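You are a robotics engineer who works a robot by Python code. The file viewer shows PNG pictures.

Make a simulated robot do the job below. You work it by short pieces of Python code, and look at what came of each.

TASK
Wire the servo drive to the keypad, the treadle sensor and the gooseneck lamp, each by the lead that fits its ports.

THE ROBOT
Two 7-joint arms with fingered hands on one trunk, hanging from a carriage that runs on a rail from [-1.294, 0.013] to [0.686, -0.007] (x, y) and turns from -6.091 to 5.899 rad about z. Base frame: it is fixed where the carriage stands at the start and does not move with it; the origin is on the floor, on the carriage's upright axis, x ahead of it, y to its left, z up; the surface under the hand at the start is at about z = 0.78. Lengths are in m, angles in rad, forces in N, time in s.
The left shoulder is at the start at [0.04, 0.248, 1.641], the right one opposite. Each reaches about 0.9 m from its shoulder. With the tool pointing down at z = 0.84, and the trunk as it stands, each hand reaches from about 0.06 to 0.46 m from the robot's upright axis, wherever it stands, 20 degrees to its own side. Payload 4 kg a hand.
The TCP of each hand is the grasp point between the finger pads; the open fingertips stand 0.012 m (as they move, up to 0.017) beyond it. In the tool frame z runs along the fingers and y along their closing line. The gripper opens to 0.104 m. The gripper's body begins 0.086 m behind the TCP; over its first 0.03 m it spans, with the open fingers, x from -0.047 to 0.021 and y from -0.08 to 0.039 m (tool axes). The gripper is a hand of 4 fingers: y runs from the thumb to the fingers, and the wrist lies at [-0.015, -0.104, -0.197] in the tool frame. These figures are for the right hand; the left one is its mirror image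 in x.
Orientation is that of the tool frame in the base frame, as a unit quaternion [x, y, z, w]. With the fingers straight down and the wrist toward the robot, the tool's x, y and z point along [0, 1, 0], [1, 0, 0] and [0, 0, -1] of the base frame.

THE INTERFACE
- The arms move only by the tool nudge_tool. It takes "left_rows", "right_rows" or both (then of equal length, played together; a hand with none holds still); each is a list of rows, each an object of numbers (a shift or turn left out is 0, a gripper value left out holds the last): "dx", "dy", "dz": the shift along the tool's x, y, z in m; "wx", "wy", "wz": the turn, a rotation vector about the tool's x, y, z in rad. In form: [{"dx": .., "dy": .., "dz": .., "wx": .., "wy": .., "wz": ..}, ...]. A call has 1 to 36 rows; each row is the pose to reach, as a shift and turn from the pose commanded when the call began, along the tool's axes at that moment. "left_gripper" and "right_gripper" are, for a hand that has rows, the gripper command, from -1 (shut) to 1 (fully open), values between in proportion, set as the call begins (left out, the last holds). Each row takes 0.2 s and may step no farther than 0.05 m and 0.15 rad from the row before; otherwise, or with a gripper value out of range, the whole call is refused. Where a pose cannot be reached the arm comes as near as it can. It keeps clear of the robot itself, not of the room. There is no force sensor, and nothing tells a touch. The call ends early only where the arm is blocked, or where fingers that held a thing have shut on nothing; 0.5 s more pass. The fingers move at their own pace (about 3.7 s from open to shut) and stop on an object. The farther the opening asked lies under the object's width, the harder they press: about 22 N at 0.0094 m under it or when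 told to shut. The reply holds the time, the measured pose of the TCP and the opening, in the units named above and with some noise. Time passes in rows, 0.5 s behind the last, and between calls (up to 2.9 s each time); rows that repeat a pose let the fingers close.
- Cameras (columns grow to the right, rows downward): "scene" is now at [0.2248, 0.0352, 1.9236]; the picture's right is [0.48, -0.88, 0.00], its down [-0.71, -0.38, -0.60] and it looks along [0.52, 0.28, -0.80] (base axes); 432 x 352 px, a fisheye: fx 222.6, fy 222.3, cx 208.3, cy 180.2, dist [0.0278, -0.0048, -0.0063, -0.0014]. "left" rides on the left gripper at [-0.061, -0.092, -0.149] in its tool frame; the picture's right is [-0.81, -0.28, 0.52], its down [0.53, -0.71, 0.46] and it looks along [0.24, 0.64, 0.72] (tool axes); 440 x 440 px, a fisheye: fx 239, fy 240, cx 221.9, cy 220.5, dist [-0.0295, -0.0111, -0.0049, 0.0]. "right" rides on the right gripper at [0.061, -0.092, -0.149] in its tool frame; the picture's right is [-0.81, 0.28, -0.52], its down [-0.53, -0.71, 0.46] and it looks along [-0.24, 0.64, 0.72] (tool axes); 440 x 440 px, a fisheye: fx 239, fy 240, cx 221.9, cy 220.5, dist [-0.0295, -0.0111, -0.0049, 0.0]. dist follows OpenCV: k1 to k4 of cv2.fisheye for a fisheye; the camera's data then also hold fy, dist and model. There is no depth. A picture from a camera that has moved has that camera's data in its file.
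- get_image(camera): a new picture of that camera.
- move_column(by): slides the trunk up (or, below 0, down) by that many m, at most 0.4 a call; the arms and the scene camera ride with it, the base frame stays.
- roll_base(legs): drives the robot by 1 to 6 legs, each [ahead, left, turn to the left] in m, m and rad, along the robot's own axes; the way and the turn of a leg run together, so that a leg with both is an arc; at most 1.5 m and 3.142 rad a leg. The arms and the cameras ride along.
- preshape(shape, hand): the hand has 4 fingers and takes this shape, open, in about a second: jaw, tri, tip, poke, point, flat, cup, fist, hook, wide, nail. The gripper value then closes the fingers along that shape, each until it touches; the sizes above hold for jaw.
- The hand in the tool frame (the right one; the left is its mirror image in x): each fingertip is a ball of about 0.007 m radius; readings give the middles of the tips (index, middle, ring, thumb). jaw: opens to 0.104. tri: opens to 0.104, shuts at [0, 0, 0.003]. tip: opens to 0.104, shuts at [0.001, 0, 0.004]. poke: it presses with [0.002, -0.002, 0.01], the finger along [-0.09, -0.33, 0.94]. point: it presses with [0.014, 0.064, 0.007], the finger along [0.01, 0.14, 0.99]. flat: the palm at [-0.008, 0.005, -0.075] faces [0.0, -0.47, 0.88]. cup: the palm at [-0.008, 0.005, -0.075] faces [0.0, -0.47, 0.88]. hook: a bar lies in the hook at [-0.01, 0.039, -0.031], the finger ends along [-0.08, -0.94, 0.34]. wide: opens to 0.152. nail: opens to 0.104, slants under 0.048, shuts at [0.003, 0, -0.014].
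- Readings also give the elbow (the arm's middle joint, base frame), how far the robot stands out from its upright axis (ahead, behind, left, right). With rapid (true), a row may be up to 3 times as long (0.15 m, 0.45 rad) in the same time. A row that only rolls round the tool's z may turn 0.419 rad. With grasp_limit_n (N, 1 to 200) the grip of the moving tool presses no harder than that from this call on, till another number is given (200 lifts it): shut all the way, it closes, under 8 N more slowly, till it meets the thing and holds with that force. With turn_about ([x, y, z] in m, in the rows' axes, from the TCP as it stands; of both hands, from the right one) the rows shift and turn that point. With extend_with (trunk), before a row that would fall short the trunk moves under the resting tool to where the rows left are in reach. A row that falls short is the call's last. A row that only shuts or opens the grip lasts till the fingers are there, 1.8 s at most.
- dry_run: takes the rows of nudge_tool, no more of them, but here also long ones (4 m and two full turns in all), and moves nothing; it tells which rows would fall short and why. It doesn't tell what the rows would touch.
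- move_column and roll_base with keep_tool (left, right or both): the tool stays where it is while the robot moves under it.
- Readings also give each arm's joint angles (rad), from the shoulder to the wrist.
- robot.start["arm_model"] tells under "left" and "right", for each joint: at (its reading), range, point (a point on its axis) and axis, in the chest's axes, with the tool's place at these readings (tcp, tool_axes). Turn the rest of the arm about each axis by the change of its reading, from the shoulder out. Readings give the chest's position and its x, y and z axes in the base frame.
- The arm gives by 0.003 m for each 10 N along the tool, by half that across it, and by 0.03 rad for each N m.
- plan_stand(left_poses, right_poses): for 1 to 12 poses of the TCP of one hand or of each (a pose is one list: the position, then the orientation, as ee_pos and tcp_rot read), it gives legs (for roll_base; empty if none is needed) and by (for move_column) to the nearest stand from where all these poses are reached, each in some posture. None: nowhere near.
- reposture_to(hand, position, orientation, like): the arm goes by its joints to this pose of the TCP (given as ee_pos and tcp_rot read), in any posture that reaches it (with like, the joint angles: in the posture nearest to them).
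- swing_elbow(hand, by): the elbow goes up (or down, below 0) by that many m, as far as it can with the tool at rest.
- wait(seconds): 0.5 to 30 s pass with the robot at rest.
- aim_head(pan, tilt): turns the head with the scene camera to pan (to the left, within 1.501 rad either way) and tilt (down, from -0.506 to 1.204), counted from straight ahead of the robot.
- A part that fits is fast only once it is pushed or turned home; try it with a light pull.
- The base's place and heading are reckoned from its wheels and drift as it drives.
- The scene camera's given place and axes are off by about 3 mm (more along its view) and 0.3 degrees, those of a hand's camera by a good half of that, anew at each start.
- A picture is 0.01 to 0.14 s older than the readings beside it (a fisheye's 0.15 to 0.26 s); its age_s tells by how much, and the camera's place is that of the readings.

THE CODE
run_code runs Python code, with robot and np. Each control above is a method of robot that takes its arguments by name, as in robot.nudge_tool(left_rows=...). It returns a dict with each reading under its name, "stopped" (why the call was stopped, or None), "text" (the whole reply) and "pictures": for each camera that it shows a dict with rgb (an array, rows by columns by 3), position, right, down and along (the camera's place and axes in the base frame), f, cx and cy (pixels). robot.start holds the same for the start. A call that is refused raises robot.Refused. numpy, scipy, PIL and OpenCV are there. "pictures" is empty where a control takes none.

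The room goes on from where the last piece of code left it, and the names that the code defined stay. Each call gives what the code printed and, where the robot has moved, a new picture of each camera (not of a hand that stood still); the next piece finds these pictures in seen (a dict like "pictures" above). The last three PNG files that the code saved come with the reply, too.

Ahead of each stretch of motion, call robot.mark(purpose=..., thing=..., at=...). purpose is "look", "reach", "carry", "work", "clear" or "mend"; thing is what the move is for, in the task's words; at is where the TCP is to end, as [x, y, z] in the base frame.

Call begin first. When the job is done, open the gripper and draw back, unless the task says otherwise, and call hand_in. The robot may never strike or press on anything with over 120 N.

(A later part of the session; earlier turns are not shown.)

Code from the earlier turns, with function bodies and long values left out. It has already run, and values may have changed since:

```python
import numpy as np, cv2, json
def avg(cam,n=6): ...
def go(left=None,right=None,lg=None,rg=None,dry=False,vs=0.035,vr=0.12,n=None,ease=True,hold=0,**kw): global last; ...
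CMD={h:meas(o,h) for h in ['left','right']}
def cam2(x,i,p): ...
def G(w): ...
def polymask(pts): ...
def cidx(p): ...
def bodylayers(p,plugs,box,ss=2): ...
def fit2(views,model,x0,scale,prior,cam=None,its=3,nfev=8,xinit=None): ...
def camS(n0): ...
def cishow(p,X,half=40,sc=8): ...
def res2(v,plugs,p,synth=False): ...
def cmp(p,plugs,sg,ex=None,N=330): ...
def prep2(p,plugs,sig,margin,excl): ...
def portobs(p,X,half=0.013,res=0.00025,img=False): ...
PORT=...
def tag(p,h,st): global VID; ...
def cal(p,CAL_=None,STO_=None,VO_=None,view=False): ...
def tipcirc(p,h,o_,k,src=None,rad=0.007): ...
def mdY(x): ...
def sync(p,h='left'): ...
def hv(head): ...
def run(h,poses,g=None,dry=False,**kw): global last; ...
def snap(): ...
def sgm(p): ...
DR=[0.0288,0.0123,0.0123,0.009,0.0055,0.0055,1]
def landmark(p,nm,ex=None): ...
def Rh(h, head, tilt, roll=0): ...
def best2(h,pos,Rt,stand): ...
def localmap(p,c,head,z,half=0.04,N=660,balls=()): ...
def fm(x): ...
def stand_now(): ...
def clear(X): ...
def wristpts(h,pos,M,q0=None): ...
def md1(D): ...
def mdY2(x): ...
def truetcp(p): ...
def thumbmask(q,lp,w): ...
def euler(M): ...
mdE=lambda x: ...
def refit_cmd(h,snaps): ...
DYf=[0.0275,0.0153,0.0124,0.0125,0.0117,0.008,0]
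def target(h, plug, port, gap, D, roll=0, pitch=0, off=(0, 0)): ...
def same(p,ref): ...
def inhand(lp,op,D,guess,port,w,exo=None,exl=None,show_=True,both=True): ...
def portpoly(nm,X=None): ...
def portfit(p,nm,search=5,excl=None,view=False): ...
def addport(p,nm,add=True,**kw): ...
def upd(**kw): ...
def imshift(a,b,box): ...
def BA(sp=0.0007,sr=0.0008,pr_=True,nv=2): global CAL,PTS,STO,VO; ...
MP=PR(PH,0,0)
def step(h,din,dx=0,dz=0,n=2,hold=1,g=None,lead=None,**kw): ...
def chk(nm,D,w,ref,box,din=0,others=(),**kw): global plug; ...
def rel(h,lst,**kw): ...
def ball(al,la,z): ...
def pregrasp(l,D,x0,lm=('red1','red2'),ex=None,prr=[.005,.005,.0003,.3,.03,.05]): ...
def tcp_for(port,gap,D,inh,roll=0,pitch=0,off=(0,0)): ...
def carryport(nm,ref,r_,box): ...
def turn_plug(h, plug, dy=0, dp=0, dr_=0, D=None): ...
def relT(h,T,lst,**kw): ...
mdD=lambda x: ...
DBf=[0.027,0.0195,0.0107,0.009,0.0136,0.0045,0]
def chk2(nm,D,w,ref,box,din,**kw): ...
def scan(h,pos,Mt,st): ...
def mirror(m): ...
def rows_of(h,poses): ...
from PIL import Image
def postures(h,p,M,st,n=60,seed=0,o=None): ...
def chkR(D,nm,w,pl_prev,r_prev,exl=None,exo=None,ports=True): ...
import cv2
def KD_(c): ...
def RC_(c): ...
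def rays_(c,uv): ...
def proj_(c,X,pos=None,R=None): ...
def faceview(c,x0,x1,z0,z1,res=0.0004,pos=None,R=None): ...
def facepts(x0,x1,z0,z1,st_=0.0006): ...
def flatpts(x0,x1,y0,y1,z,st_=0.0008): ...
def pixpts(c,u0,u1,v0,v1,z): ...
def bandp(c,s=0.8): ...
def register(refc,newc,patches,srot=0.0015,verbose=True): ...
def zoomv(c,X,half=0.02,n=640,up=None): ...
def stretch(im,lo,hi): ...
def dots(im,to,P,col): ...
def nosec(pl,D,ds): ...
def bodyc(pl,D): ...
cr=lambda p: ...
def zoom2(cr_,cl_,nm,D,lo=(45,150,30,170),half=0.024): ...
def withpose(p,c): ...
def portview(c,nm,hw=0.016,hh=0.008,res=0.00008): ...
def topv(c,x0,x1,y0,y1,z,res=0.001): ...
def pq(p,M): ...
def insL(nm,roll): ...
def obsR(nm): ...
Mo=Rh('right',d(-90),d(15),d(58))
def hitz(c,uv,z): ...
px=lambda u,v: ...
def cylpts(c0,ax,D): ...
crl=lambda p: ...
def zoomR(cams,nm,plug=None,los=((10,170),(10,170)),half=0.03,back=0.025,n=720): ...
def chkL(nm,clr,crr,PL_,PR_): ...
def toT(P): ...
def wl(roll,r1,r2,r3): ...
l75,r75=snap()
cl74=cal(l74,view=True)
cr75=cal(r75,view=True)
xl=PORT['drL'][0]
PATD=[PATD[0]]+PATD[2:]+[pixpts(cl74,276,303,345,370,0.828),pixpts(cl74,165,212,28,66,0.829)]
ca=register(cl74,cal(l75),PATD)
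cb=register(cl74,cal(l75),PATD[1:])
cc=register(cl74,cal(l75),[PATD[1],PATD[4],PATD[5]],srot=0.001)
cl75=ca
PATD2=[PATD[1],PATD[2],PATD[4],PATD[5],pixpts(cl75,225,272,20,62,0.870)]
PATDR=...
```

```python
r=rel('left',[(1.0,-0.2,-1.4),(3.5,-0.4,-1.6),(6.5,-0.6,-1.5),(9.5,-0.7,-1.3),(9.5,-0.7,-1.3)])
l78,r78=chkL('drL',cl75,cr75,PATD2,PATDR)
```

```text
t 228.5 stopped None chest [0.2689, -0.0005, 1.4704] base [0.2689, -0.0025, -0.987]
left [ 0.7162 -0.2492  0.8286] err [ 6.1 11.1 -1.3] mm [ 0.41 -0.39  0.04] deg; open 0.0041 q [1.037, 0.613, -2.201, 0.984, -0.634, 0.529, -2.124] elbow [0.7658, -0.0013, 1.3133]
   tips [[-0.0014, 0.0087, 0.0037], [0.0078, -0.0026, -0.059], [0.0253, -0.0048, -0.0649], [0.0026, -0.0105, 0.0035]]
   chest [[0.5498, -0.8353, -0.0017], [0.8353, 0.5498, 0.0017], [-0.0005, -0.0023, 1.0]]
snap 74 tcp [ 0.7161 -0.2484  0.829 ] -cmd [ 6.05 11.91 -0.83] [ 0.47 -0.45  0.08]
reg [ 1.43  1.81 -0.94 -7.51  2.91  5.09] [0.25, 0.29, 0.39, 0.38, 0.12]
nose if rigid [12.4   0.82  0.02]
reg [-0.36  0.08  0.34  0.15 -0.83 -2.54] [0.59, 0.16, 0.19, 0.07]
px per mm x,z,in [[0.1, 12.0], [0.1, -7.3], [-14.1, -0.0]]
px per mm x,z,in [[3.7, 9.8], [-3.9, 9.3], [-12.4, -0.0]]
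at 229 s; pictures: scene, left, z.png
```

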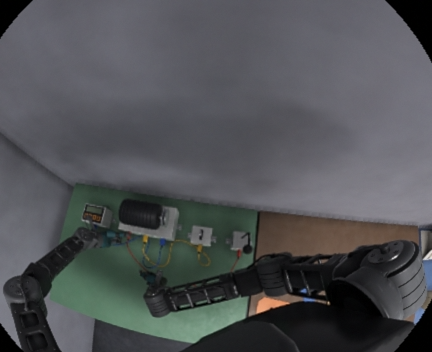

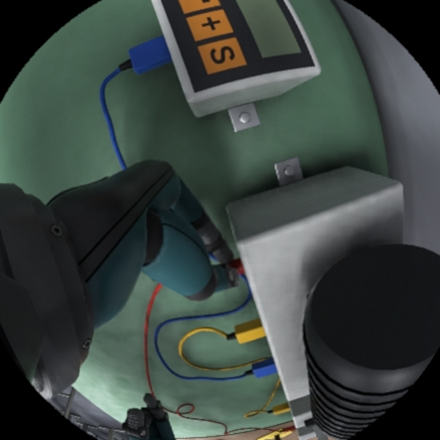

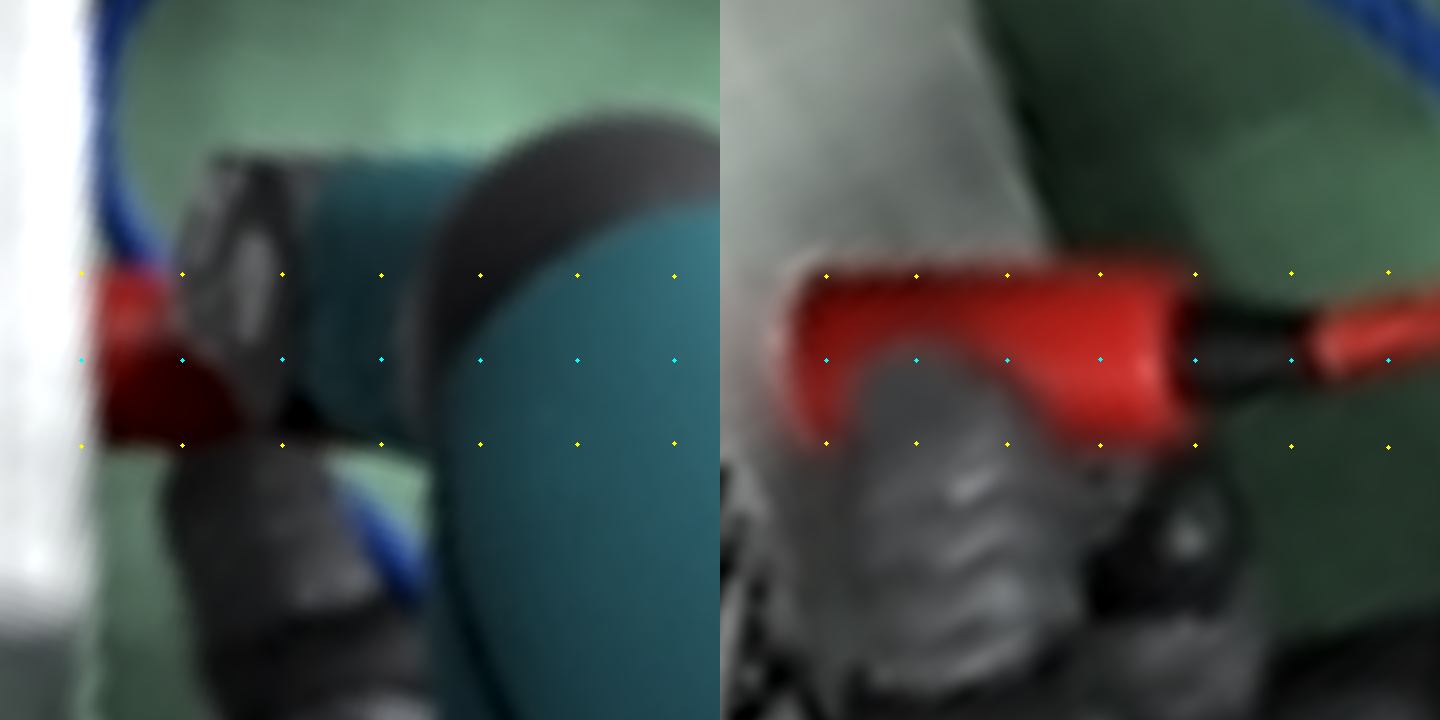

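```python
robot.mark(purpose='work',thing='light pull on the lamp lead plug at the servo drive',at=[0.714,-0.245,0.829])
r=rel('left',[(-4.5,0.4,-0.3),(-9,0.8,-0.6),(-13.5,1.2,-0.9),(-17.5,1.5,-1.1),(-17.5,1.5,-1.1)])
l79,r79=chkL('drL',cl75,cr75,PATD2,PATDR)
```

```text
t 230.0 stopped None chest [0.2694, -0.0035, 1.4703] base [0.2689, -0.0025, -0.989]
left [ 0.7154 -0.2447  0.8301] err [ 3.7 -1.9  1.3] mm [-0.4  -0.35  0.13] deg; open 0.0041 q [1.033, 0.642, -2.196, 1.023, -0.639, 0.503, -2.135] elbow [0.768, 0.0069, 1.3157]
   tips [[-0.0024, 0.0096, 0.0044], [0.0075, -0.003, -0.0544], [0.0249, -0.0062, -0.0623], [-0.0036, -0.0093, 0.0033]]
   chest [[0.5496, -0.8355, 0.0004], [0.8355, 0.5496, 0.0], [-0.0002, 0.0003, 1.0]]
snap 75 tcp [ 0.7175 -0.2448  0.8274] -cmd [ 5.73 -2.   -1.38] [-0.4  -0.51  0.39]
reg [-0.34  0.9   1.88 -7.13  2.94  1.54] [0.27, 0.3, 0.35, 0.32, 0.1]
nose if rigid [9.42 0.48 1.58]
reg [-1.68 -1.03 -0.37  0.18 -0.99 -2.83] [0.51, 0.11, 0.14, 0.1]
px per mm x,z,in [[-0.1, 12.0], [-0.2, -7.2], [-14.0, -0.0]]
px per mm x,z,in [[3.6, 9.8], [-3.8, 9.3], [-12.5, -0.0]]
at 230 s; pictures: scene, right, left, z.png
```

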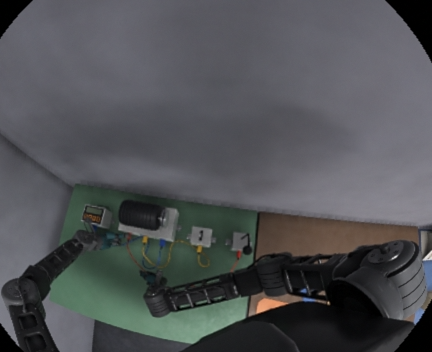

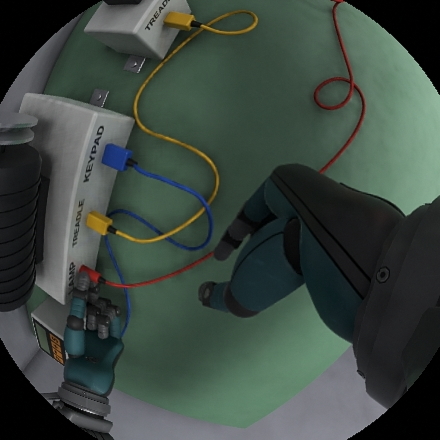

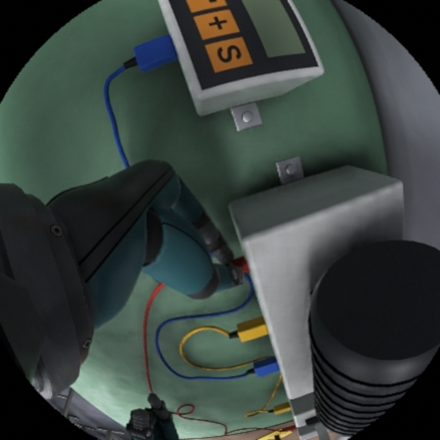

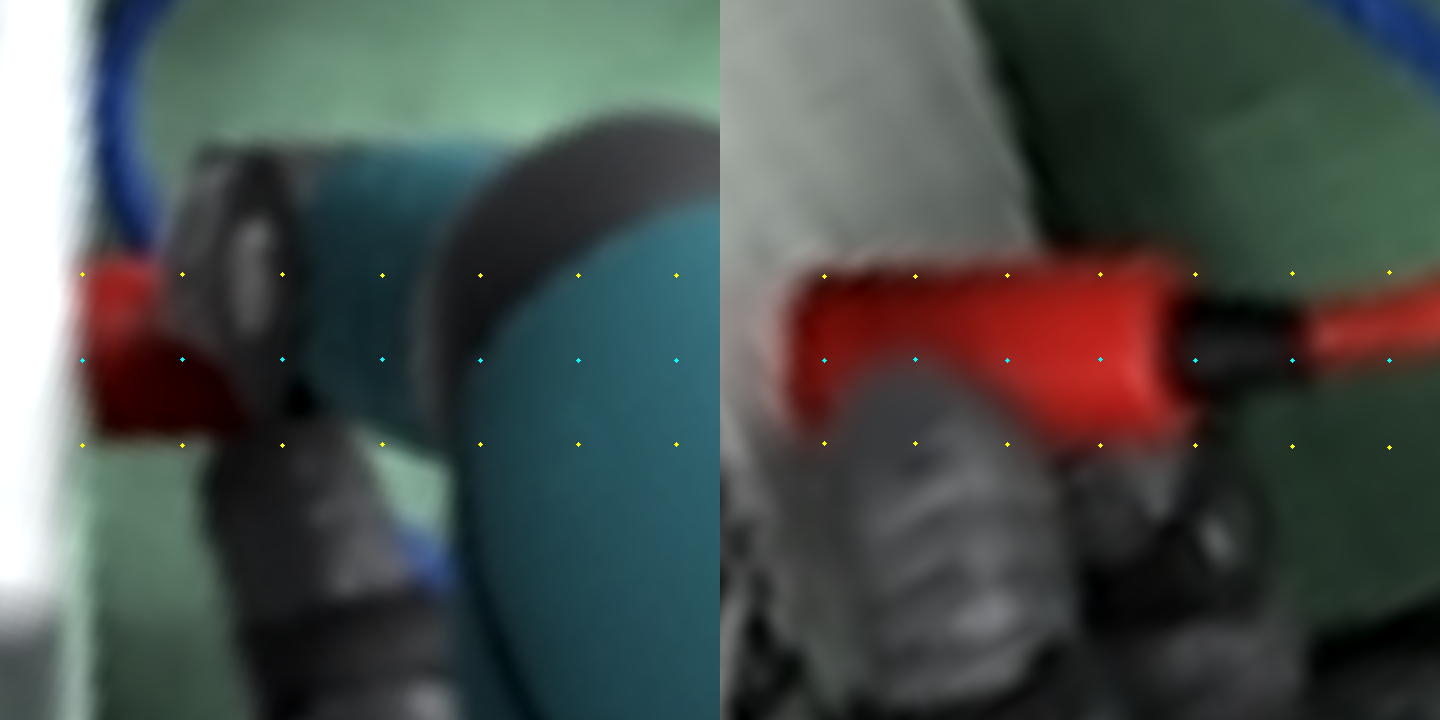

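```python
p0,M0=CMD['left']; p0=p0+MP[:,0]*0.003
Wl=[(p0+[0.021,0.008,0.012],M0),(p0+[0.045,0.06,0.05],M0),(np.array([0.765,-0.10,0.95]),M0)]
Wr=[(np.array([0.575,-0.06,0.97]),Mo)]
o_=go(left=Wl,right=Wr,vs=0.02,vr=0.1,hold=1,dry=True)
if 'every row is in reach' in o_:
    robot.mark(purpose='clear',thing='lamp lead plug in the servo drive',at=[0.765,-0.10,0.95])
    r=rel('left',[(3,0,0.0)]*3,g=G(0.024))
    if r['left_opening']>0.018:
        r=go(left=Wl,right=Wr,lg=1,rg=1,vs=0.02,vr=0.1,hold=1)
        l80,r80=snap(); sc=avg('scene')
        Image.fromarray(np.hstack([cv2.resize(l80['rgb'],(880,880),interpolation=cv2.INTER_CUBIC),cv2.resize(r80['rgb'],(880,880),interpolation=cv2.INTER_CUBIC)])).save('h.png')
        Image.fromarray(stretch(topv(sc,0.1,1.0,-0.42,0.2,0.82,res=0.0006),0,200)).save('s.png')
```

```text
12 rows: every row is in reach
left fingertips at the last pose, as now bent (base frame): [[0.769, -0.102, 0.941], [0.807, -0.075, 0.979], [0.807, -0.057, 0.983], [0.76, -0.104, 0.958]]
right fingertips at the last pose, as now bent (base frame): [[0.568, -0.06, 0.952], [0.54, -0.04, 0.996], [0.538, -0.021, 1.001], [0.587, -0.06, 0.984]]
t 231.2 stopped None chest [0.2692, -0.0032, 1.4703] base [0.2689, -0.0025, -0.989]
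left [ 0.7131 -0.2462  0.8266] err [ 1.4 -0.4 -2.2] mm [-0.29 -0.29  0.35] deg; open 0.0256 q [1.031, 0.635, -2.196, 1.014, -0.639, 0.508, -2.131] elbow [0.7667, 0.005, 1.3122]
   tips [[0.0001, 0.0193, 0.0037], [0.0088, -0.004, -0.0487], [0.0247, -0.0069, -0.0559], [-0.0007, -0.0199, 0.0026]]
   chest [[0.5496, -0.8354, 0.0], [0.8354, 0.5496, 0.0], [0.0, 0.0, 1.0]]
t 234.0 stopped None chest [0.2692, -0.0032, 1.4705] base [0.2689, -0.0025, -0.989]
left [ 0.764  -0.0988  0.9481] err [-1.   1.2 -1.9] mm [-0.26 -0.5   0.35] deg; open 0.1039 q [1.244, 1.272, -2.176, 1.6, -1.056, 0.6, -1.997] elbow [0.8098, 0.1746, 1.4152]
   tips [[0.0001, 0.0585, 0.0019], [0.009, -0.0037, -0.047], [0.0247, -0.0069, -0.0559], [-0.0001, -0.0598, 0.0025]]
right [ 0.5729 -0.0581  0.9688] err [-2.1  1.9 -1.2] mm [0.09 0.01 0.1 ] deg; open 0.0976 q [0.213, -0.122, -1.585, 1.531, -0.155, -1.485, -2.332] elbow [0.1783, -0.191, 1.1577]
   tips [[0.0001, 0.059, 0.0024], [-0.0082, -0.0042, -0.047], [-0.0244, -0.007, -0.0563], [-0.0011, -0.0601, 0.0019]]
["left joints allow a turn about the tool's z of: [0.349, -1.92]", "right joints allow a turn about the tool's z of: [4.014, 0.0]"]
snap 76 tcp [ 0.7655 -0.0996  0.9481] -cmd [ 0.53  0.41 -1.94] [-0.28 -0.36  0.25]
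at 237 s; pictures: scene, right, left, h.png, s.png
```

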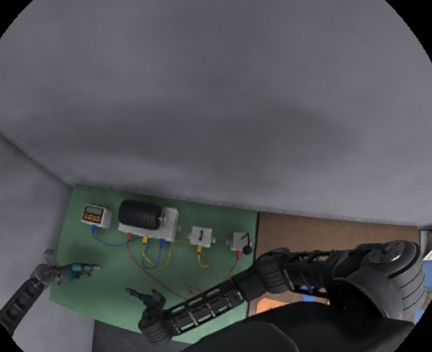

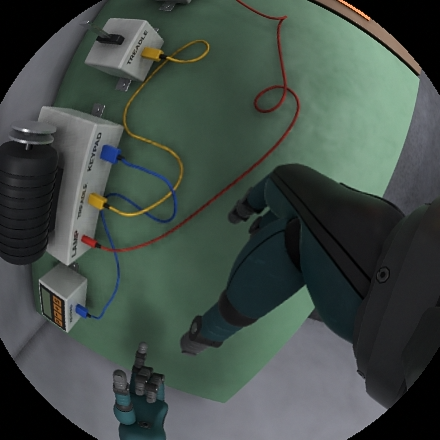

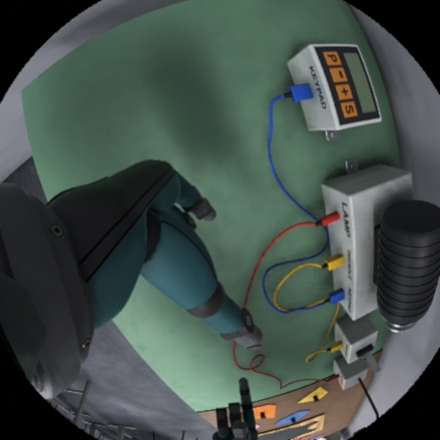

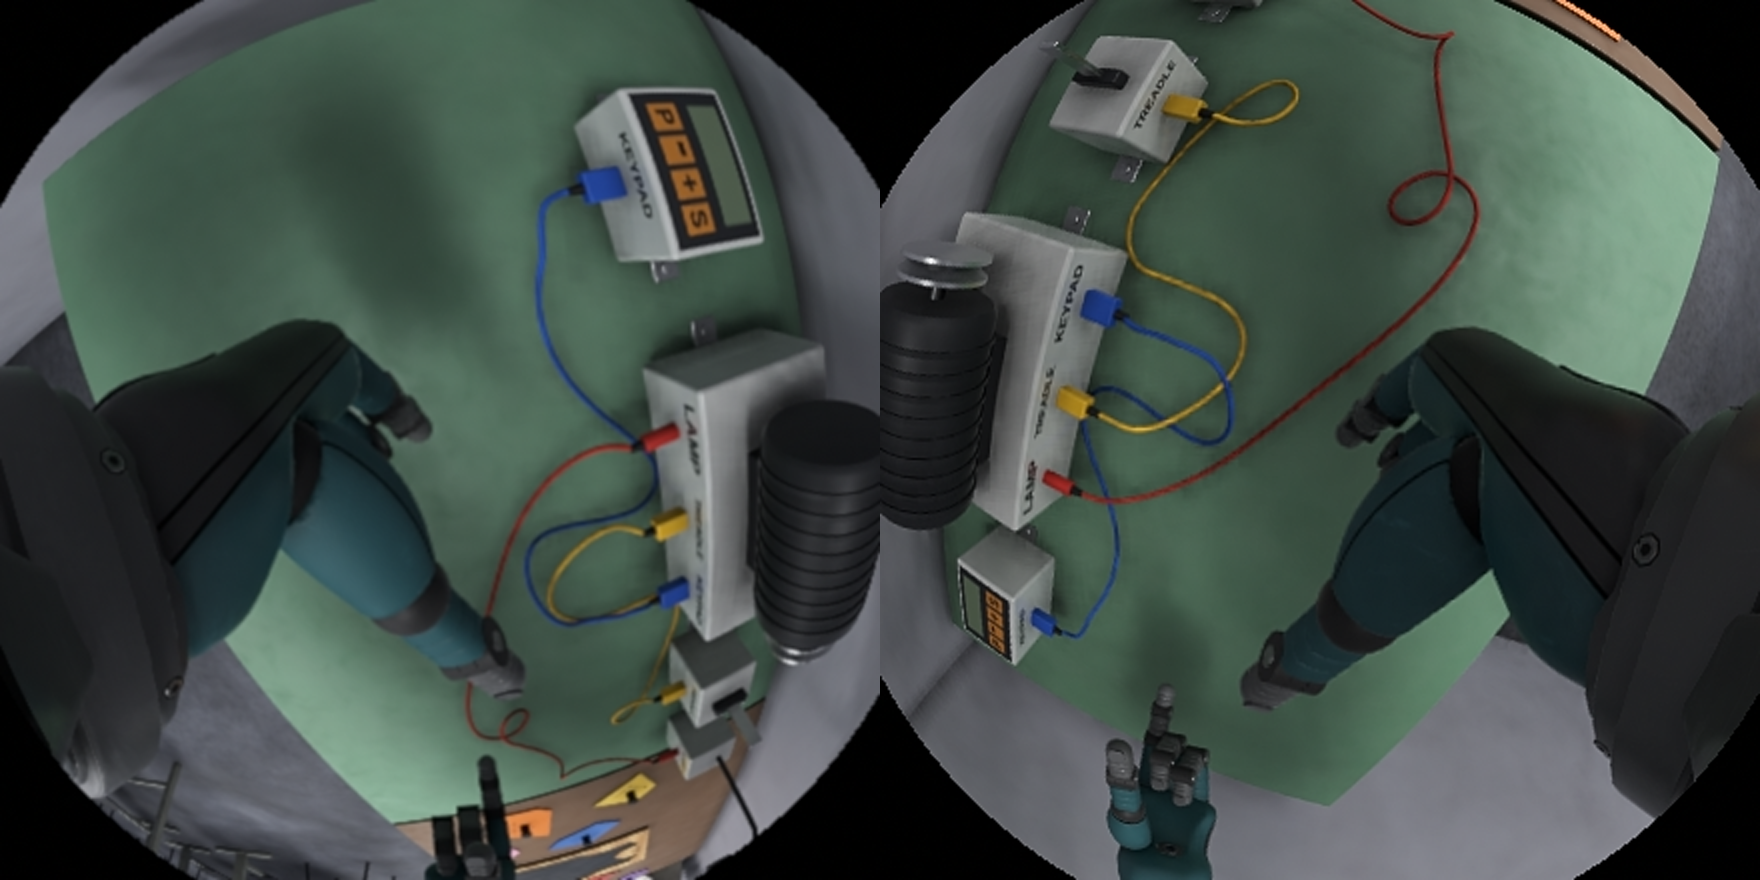

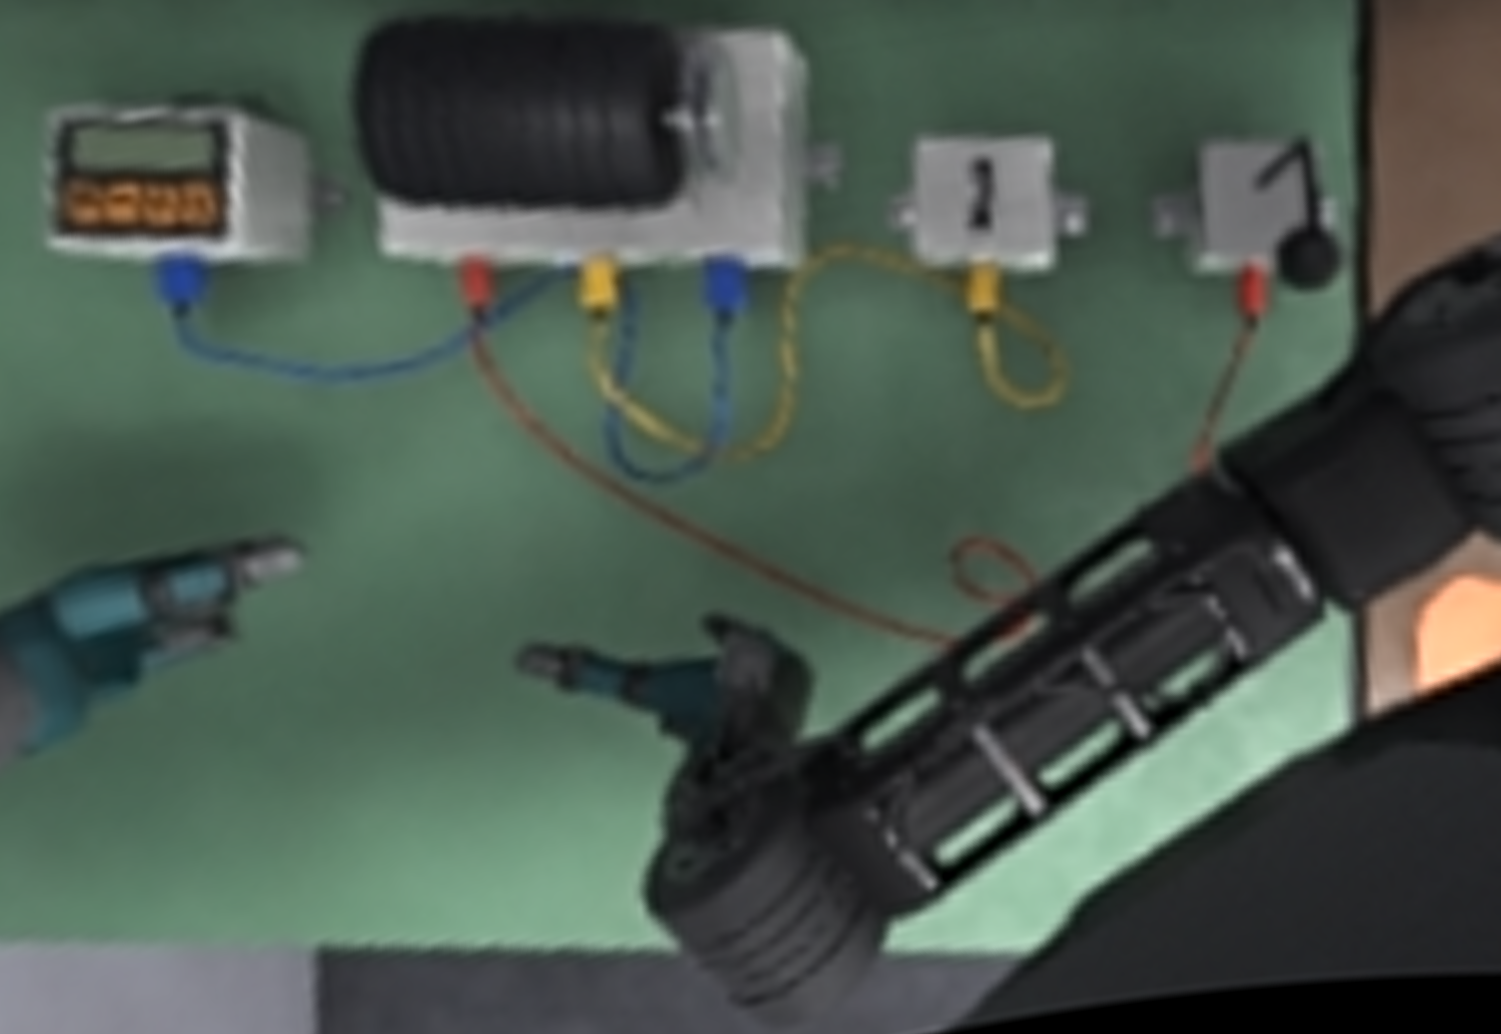

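```python
tiles=[]
for nm,p,D in (('kp',l80,DBf),('drL',l80,DR),('drT',l80,DYf),('lamp',l80,DR),('drK',r80,DBf),('drL',r80,DR),('drT',r80,DYf),('trd',r80,DYf)):
    c=cal(p); im,to=zoomv(c,PORT[nm]-MP[:,0]*0.014,0.035,n=420); im=stretch(im,10,180)
    ideal=(PORT[nm]-MP[:,0]*D[0]/2,MP)
    dots(im,to,cylpts(ideal[0],MP[:,0],D)[0] if D[6] else bodyc(ideal,D),(255,255,255))
    cv2.putText(im,nm+' '+p['h'],(5,20),0,0.6,(0,255,255),2); tiles.append(im)
Image.fromarray(np.vstack([np.hstack(tiles[:4]),np.hstack(tiles[4:])])).save('z.png')
```

```text
at 237 s; pictures: z.png
```

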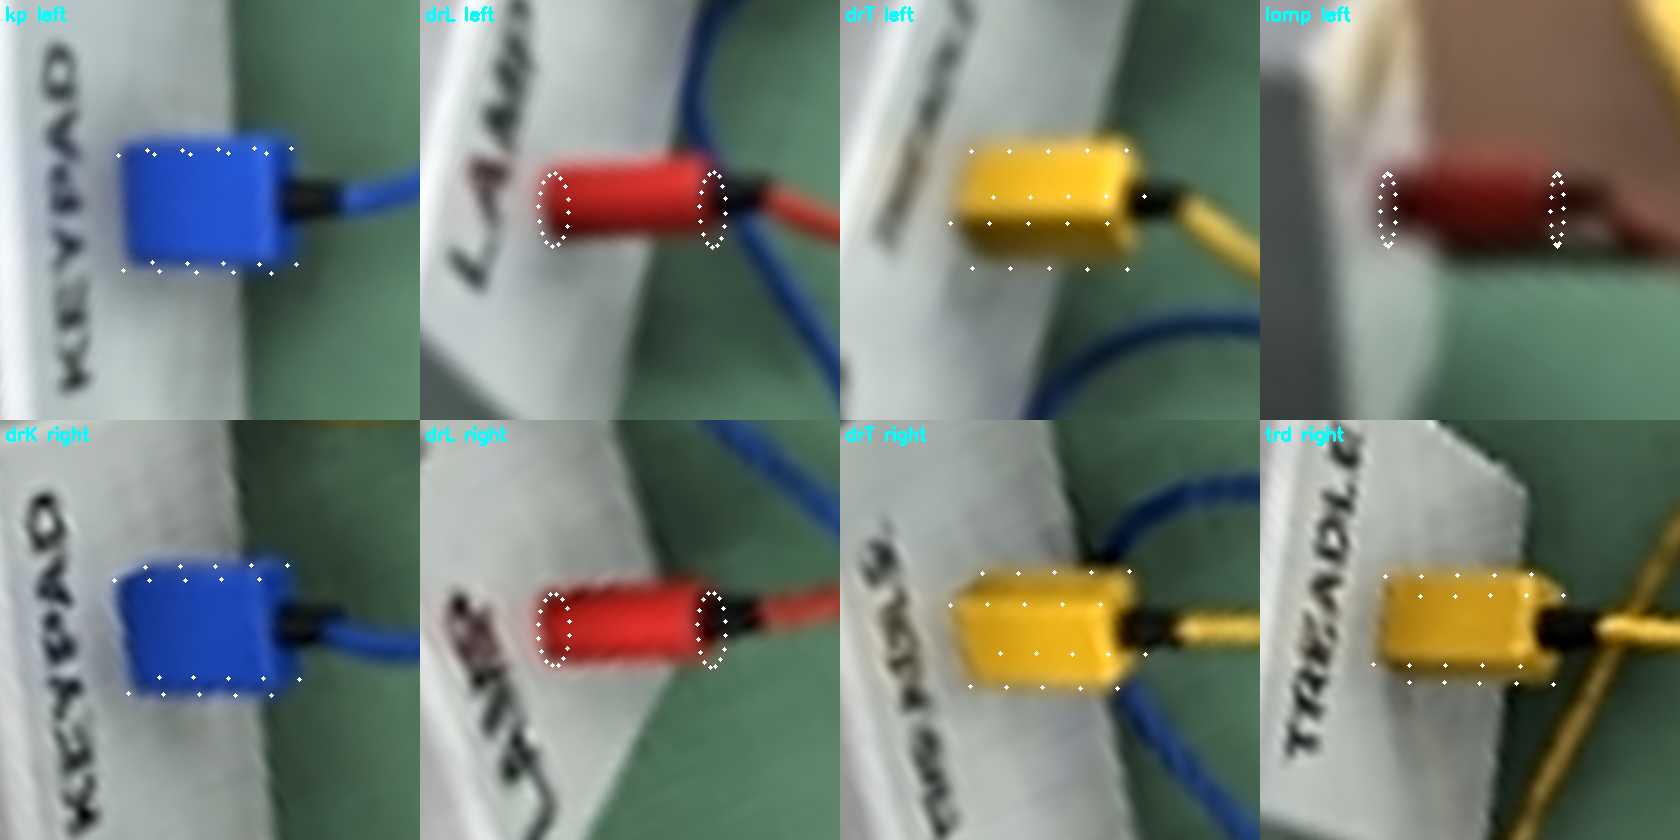

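Request:
hand_in()

```text
Handed in.
```

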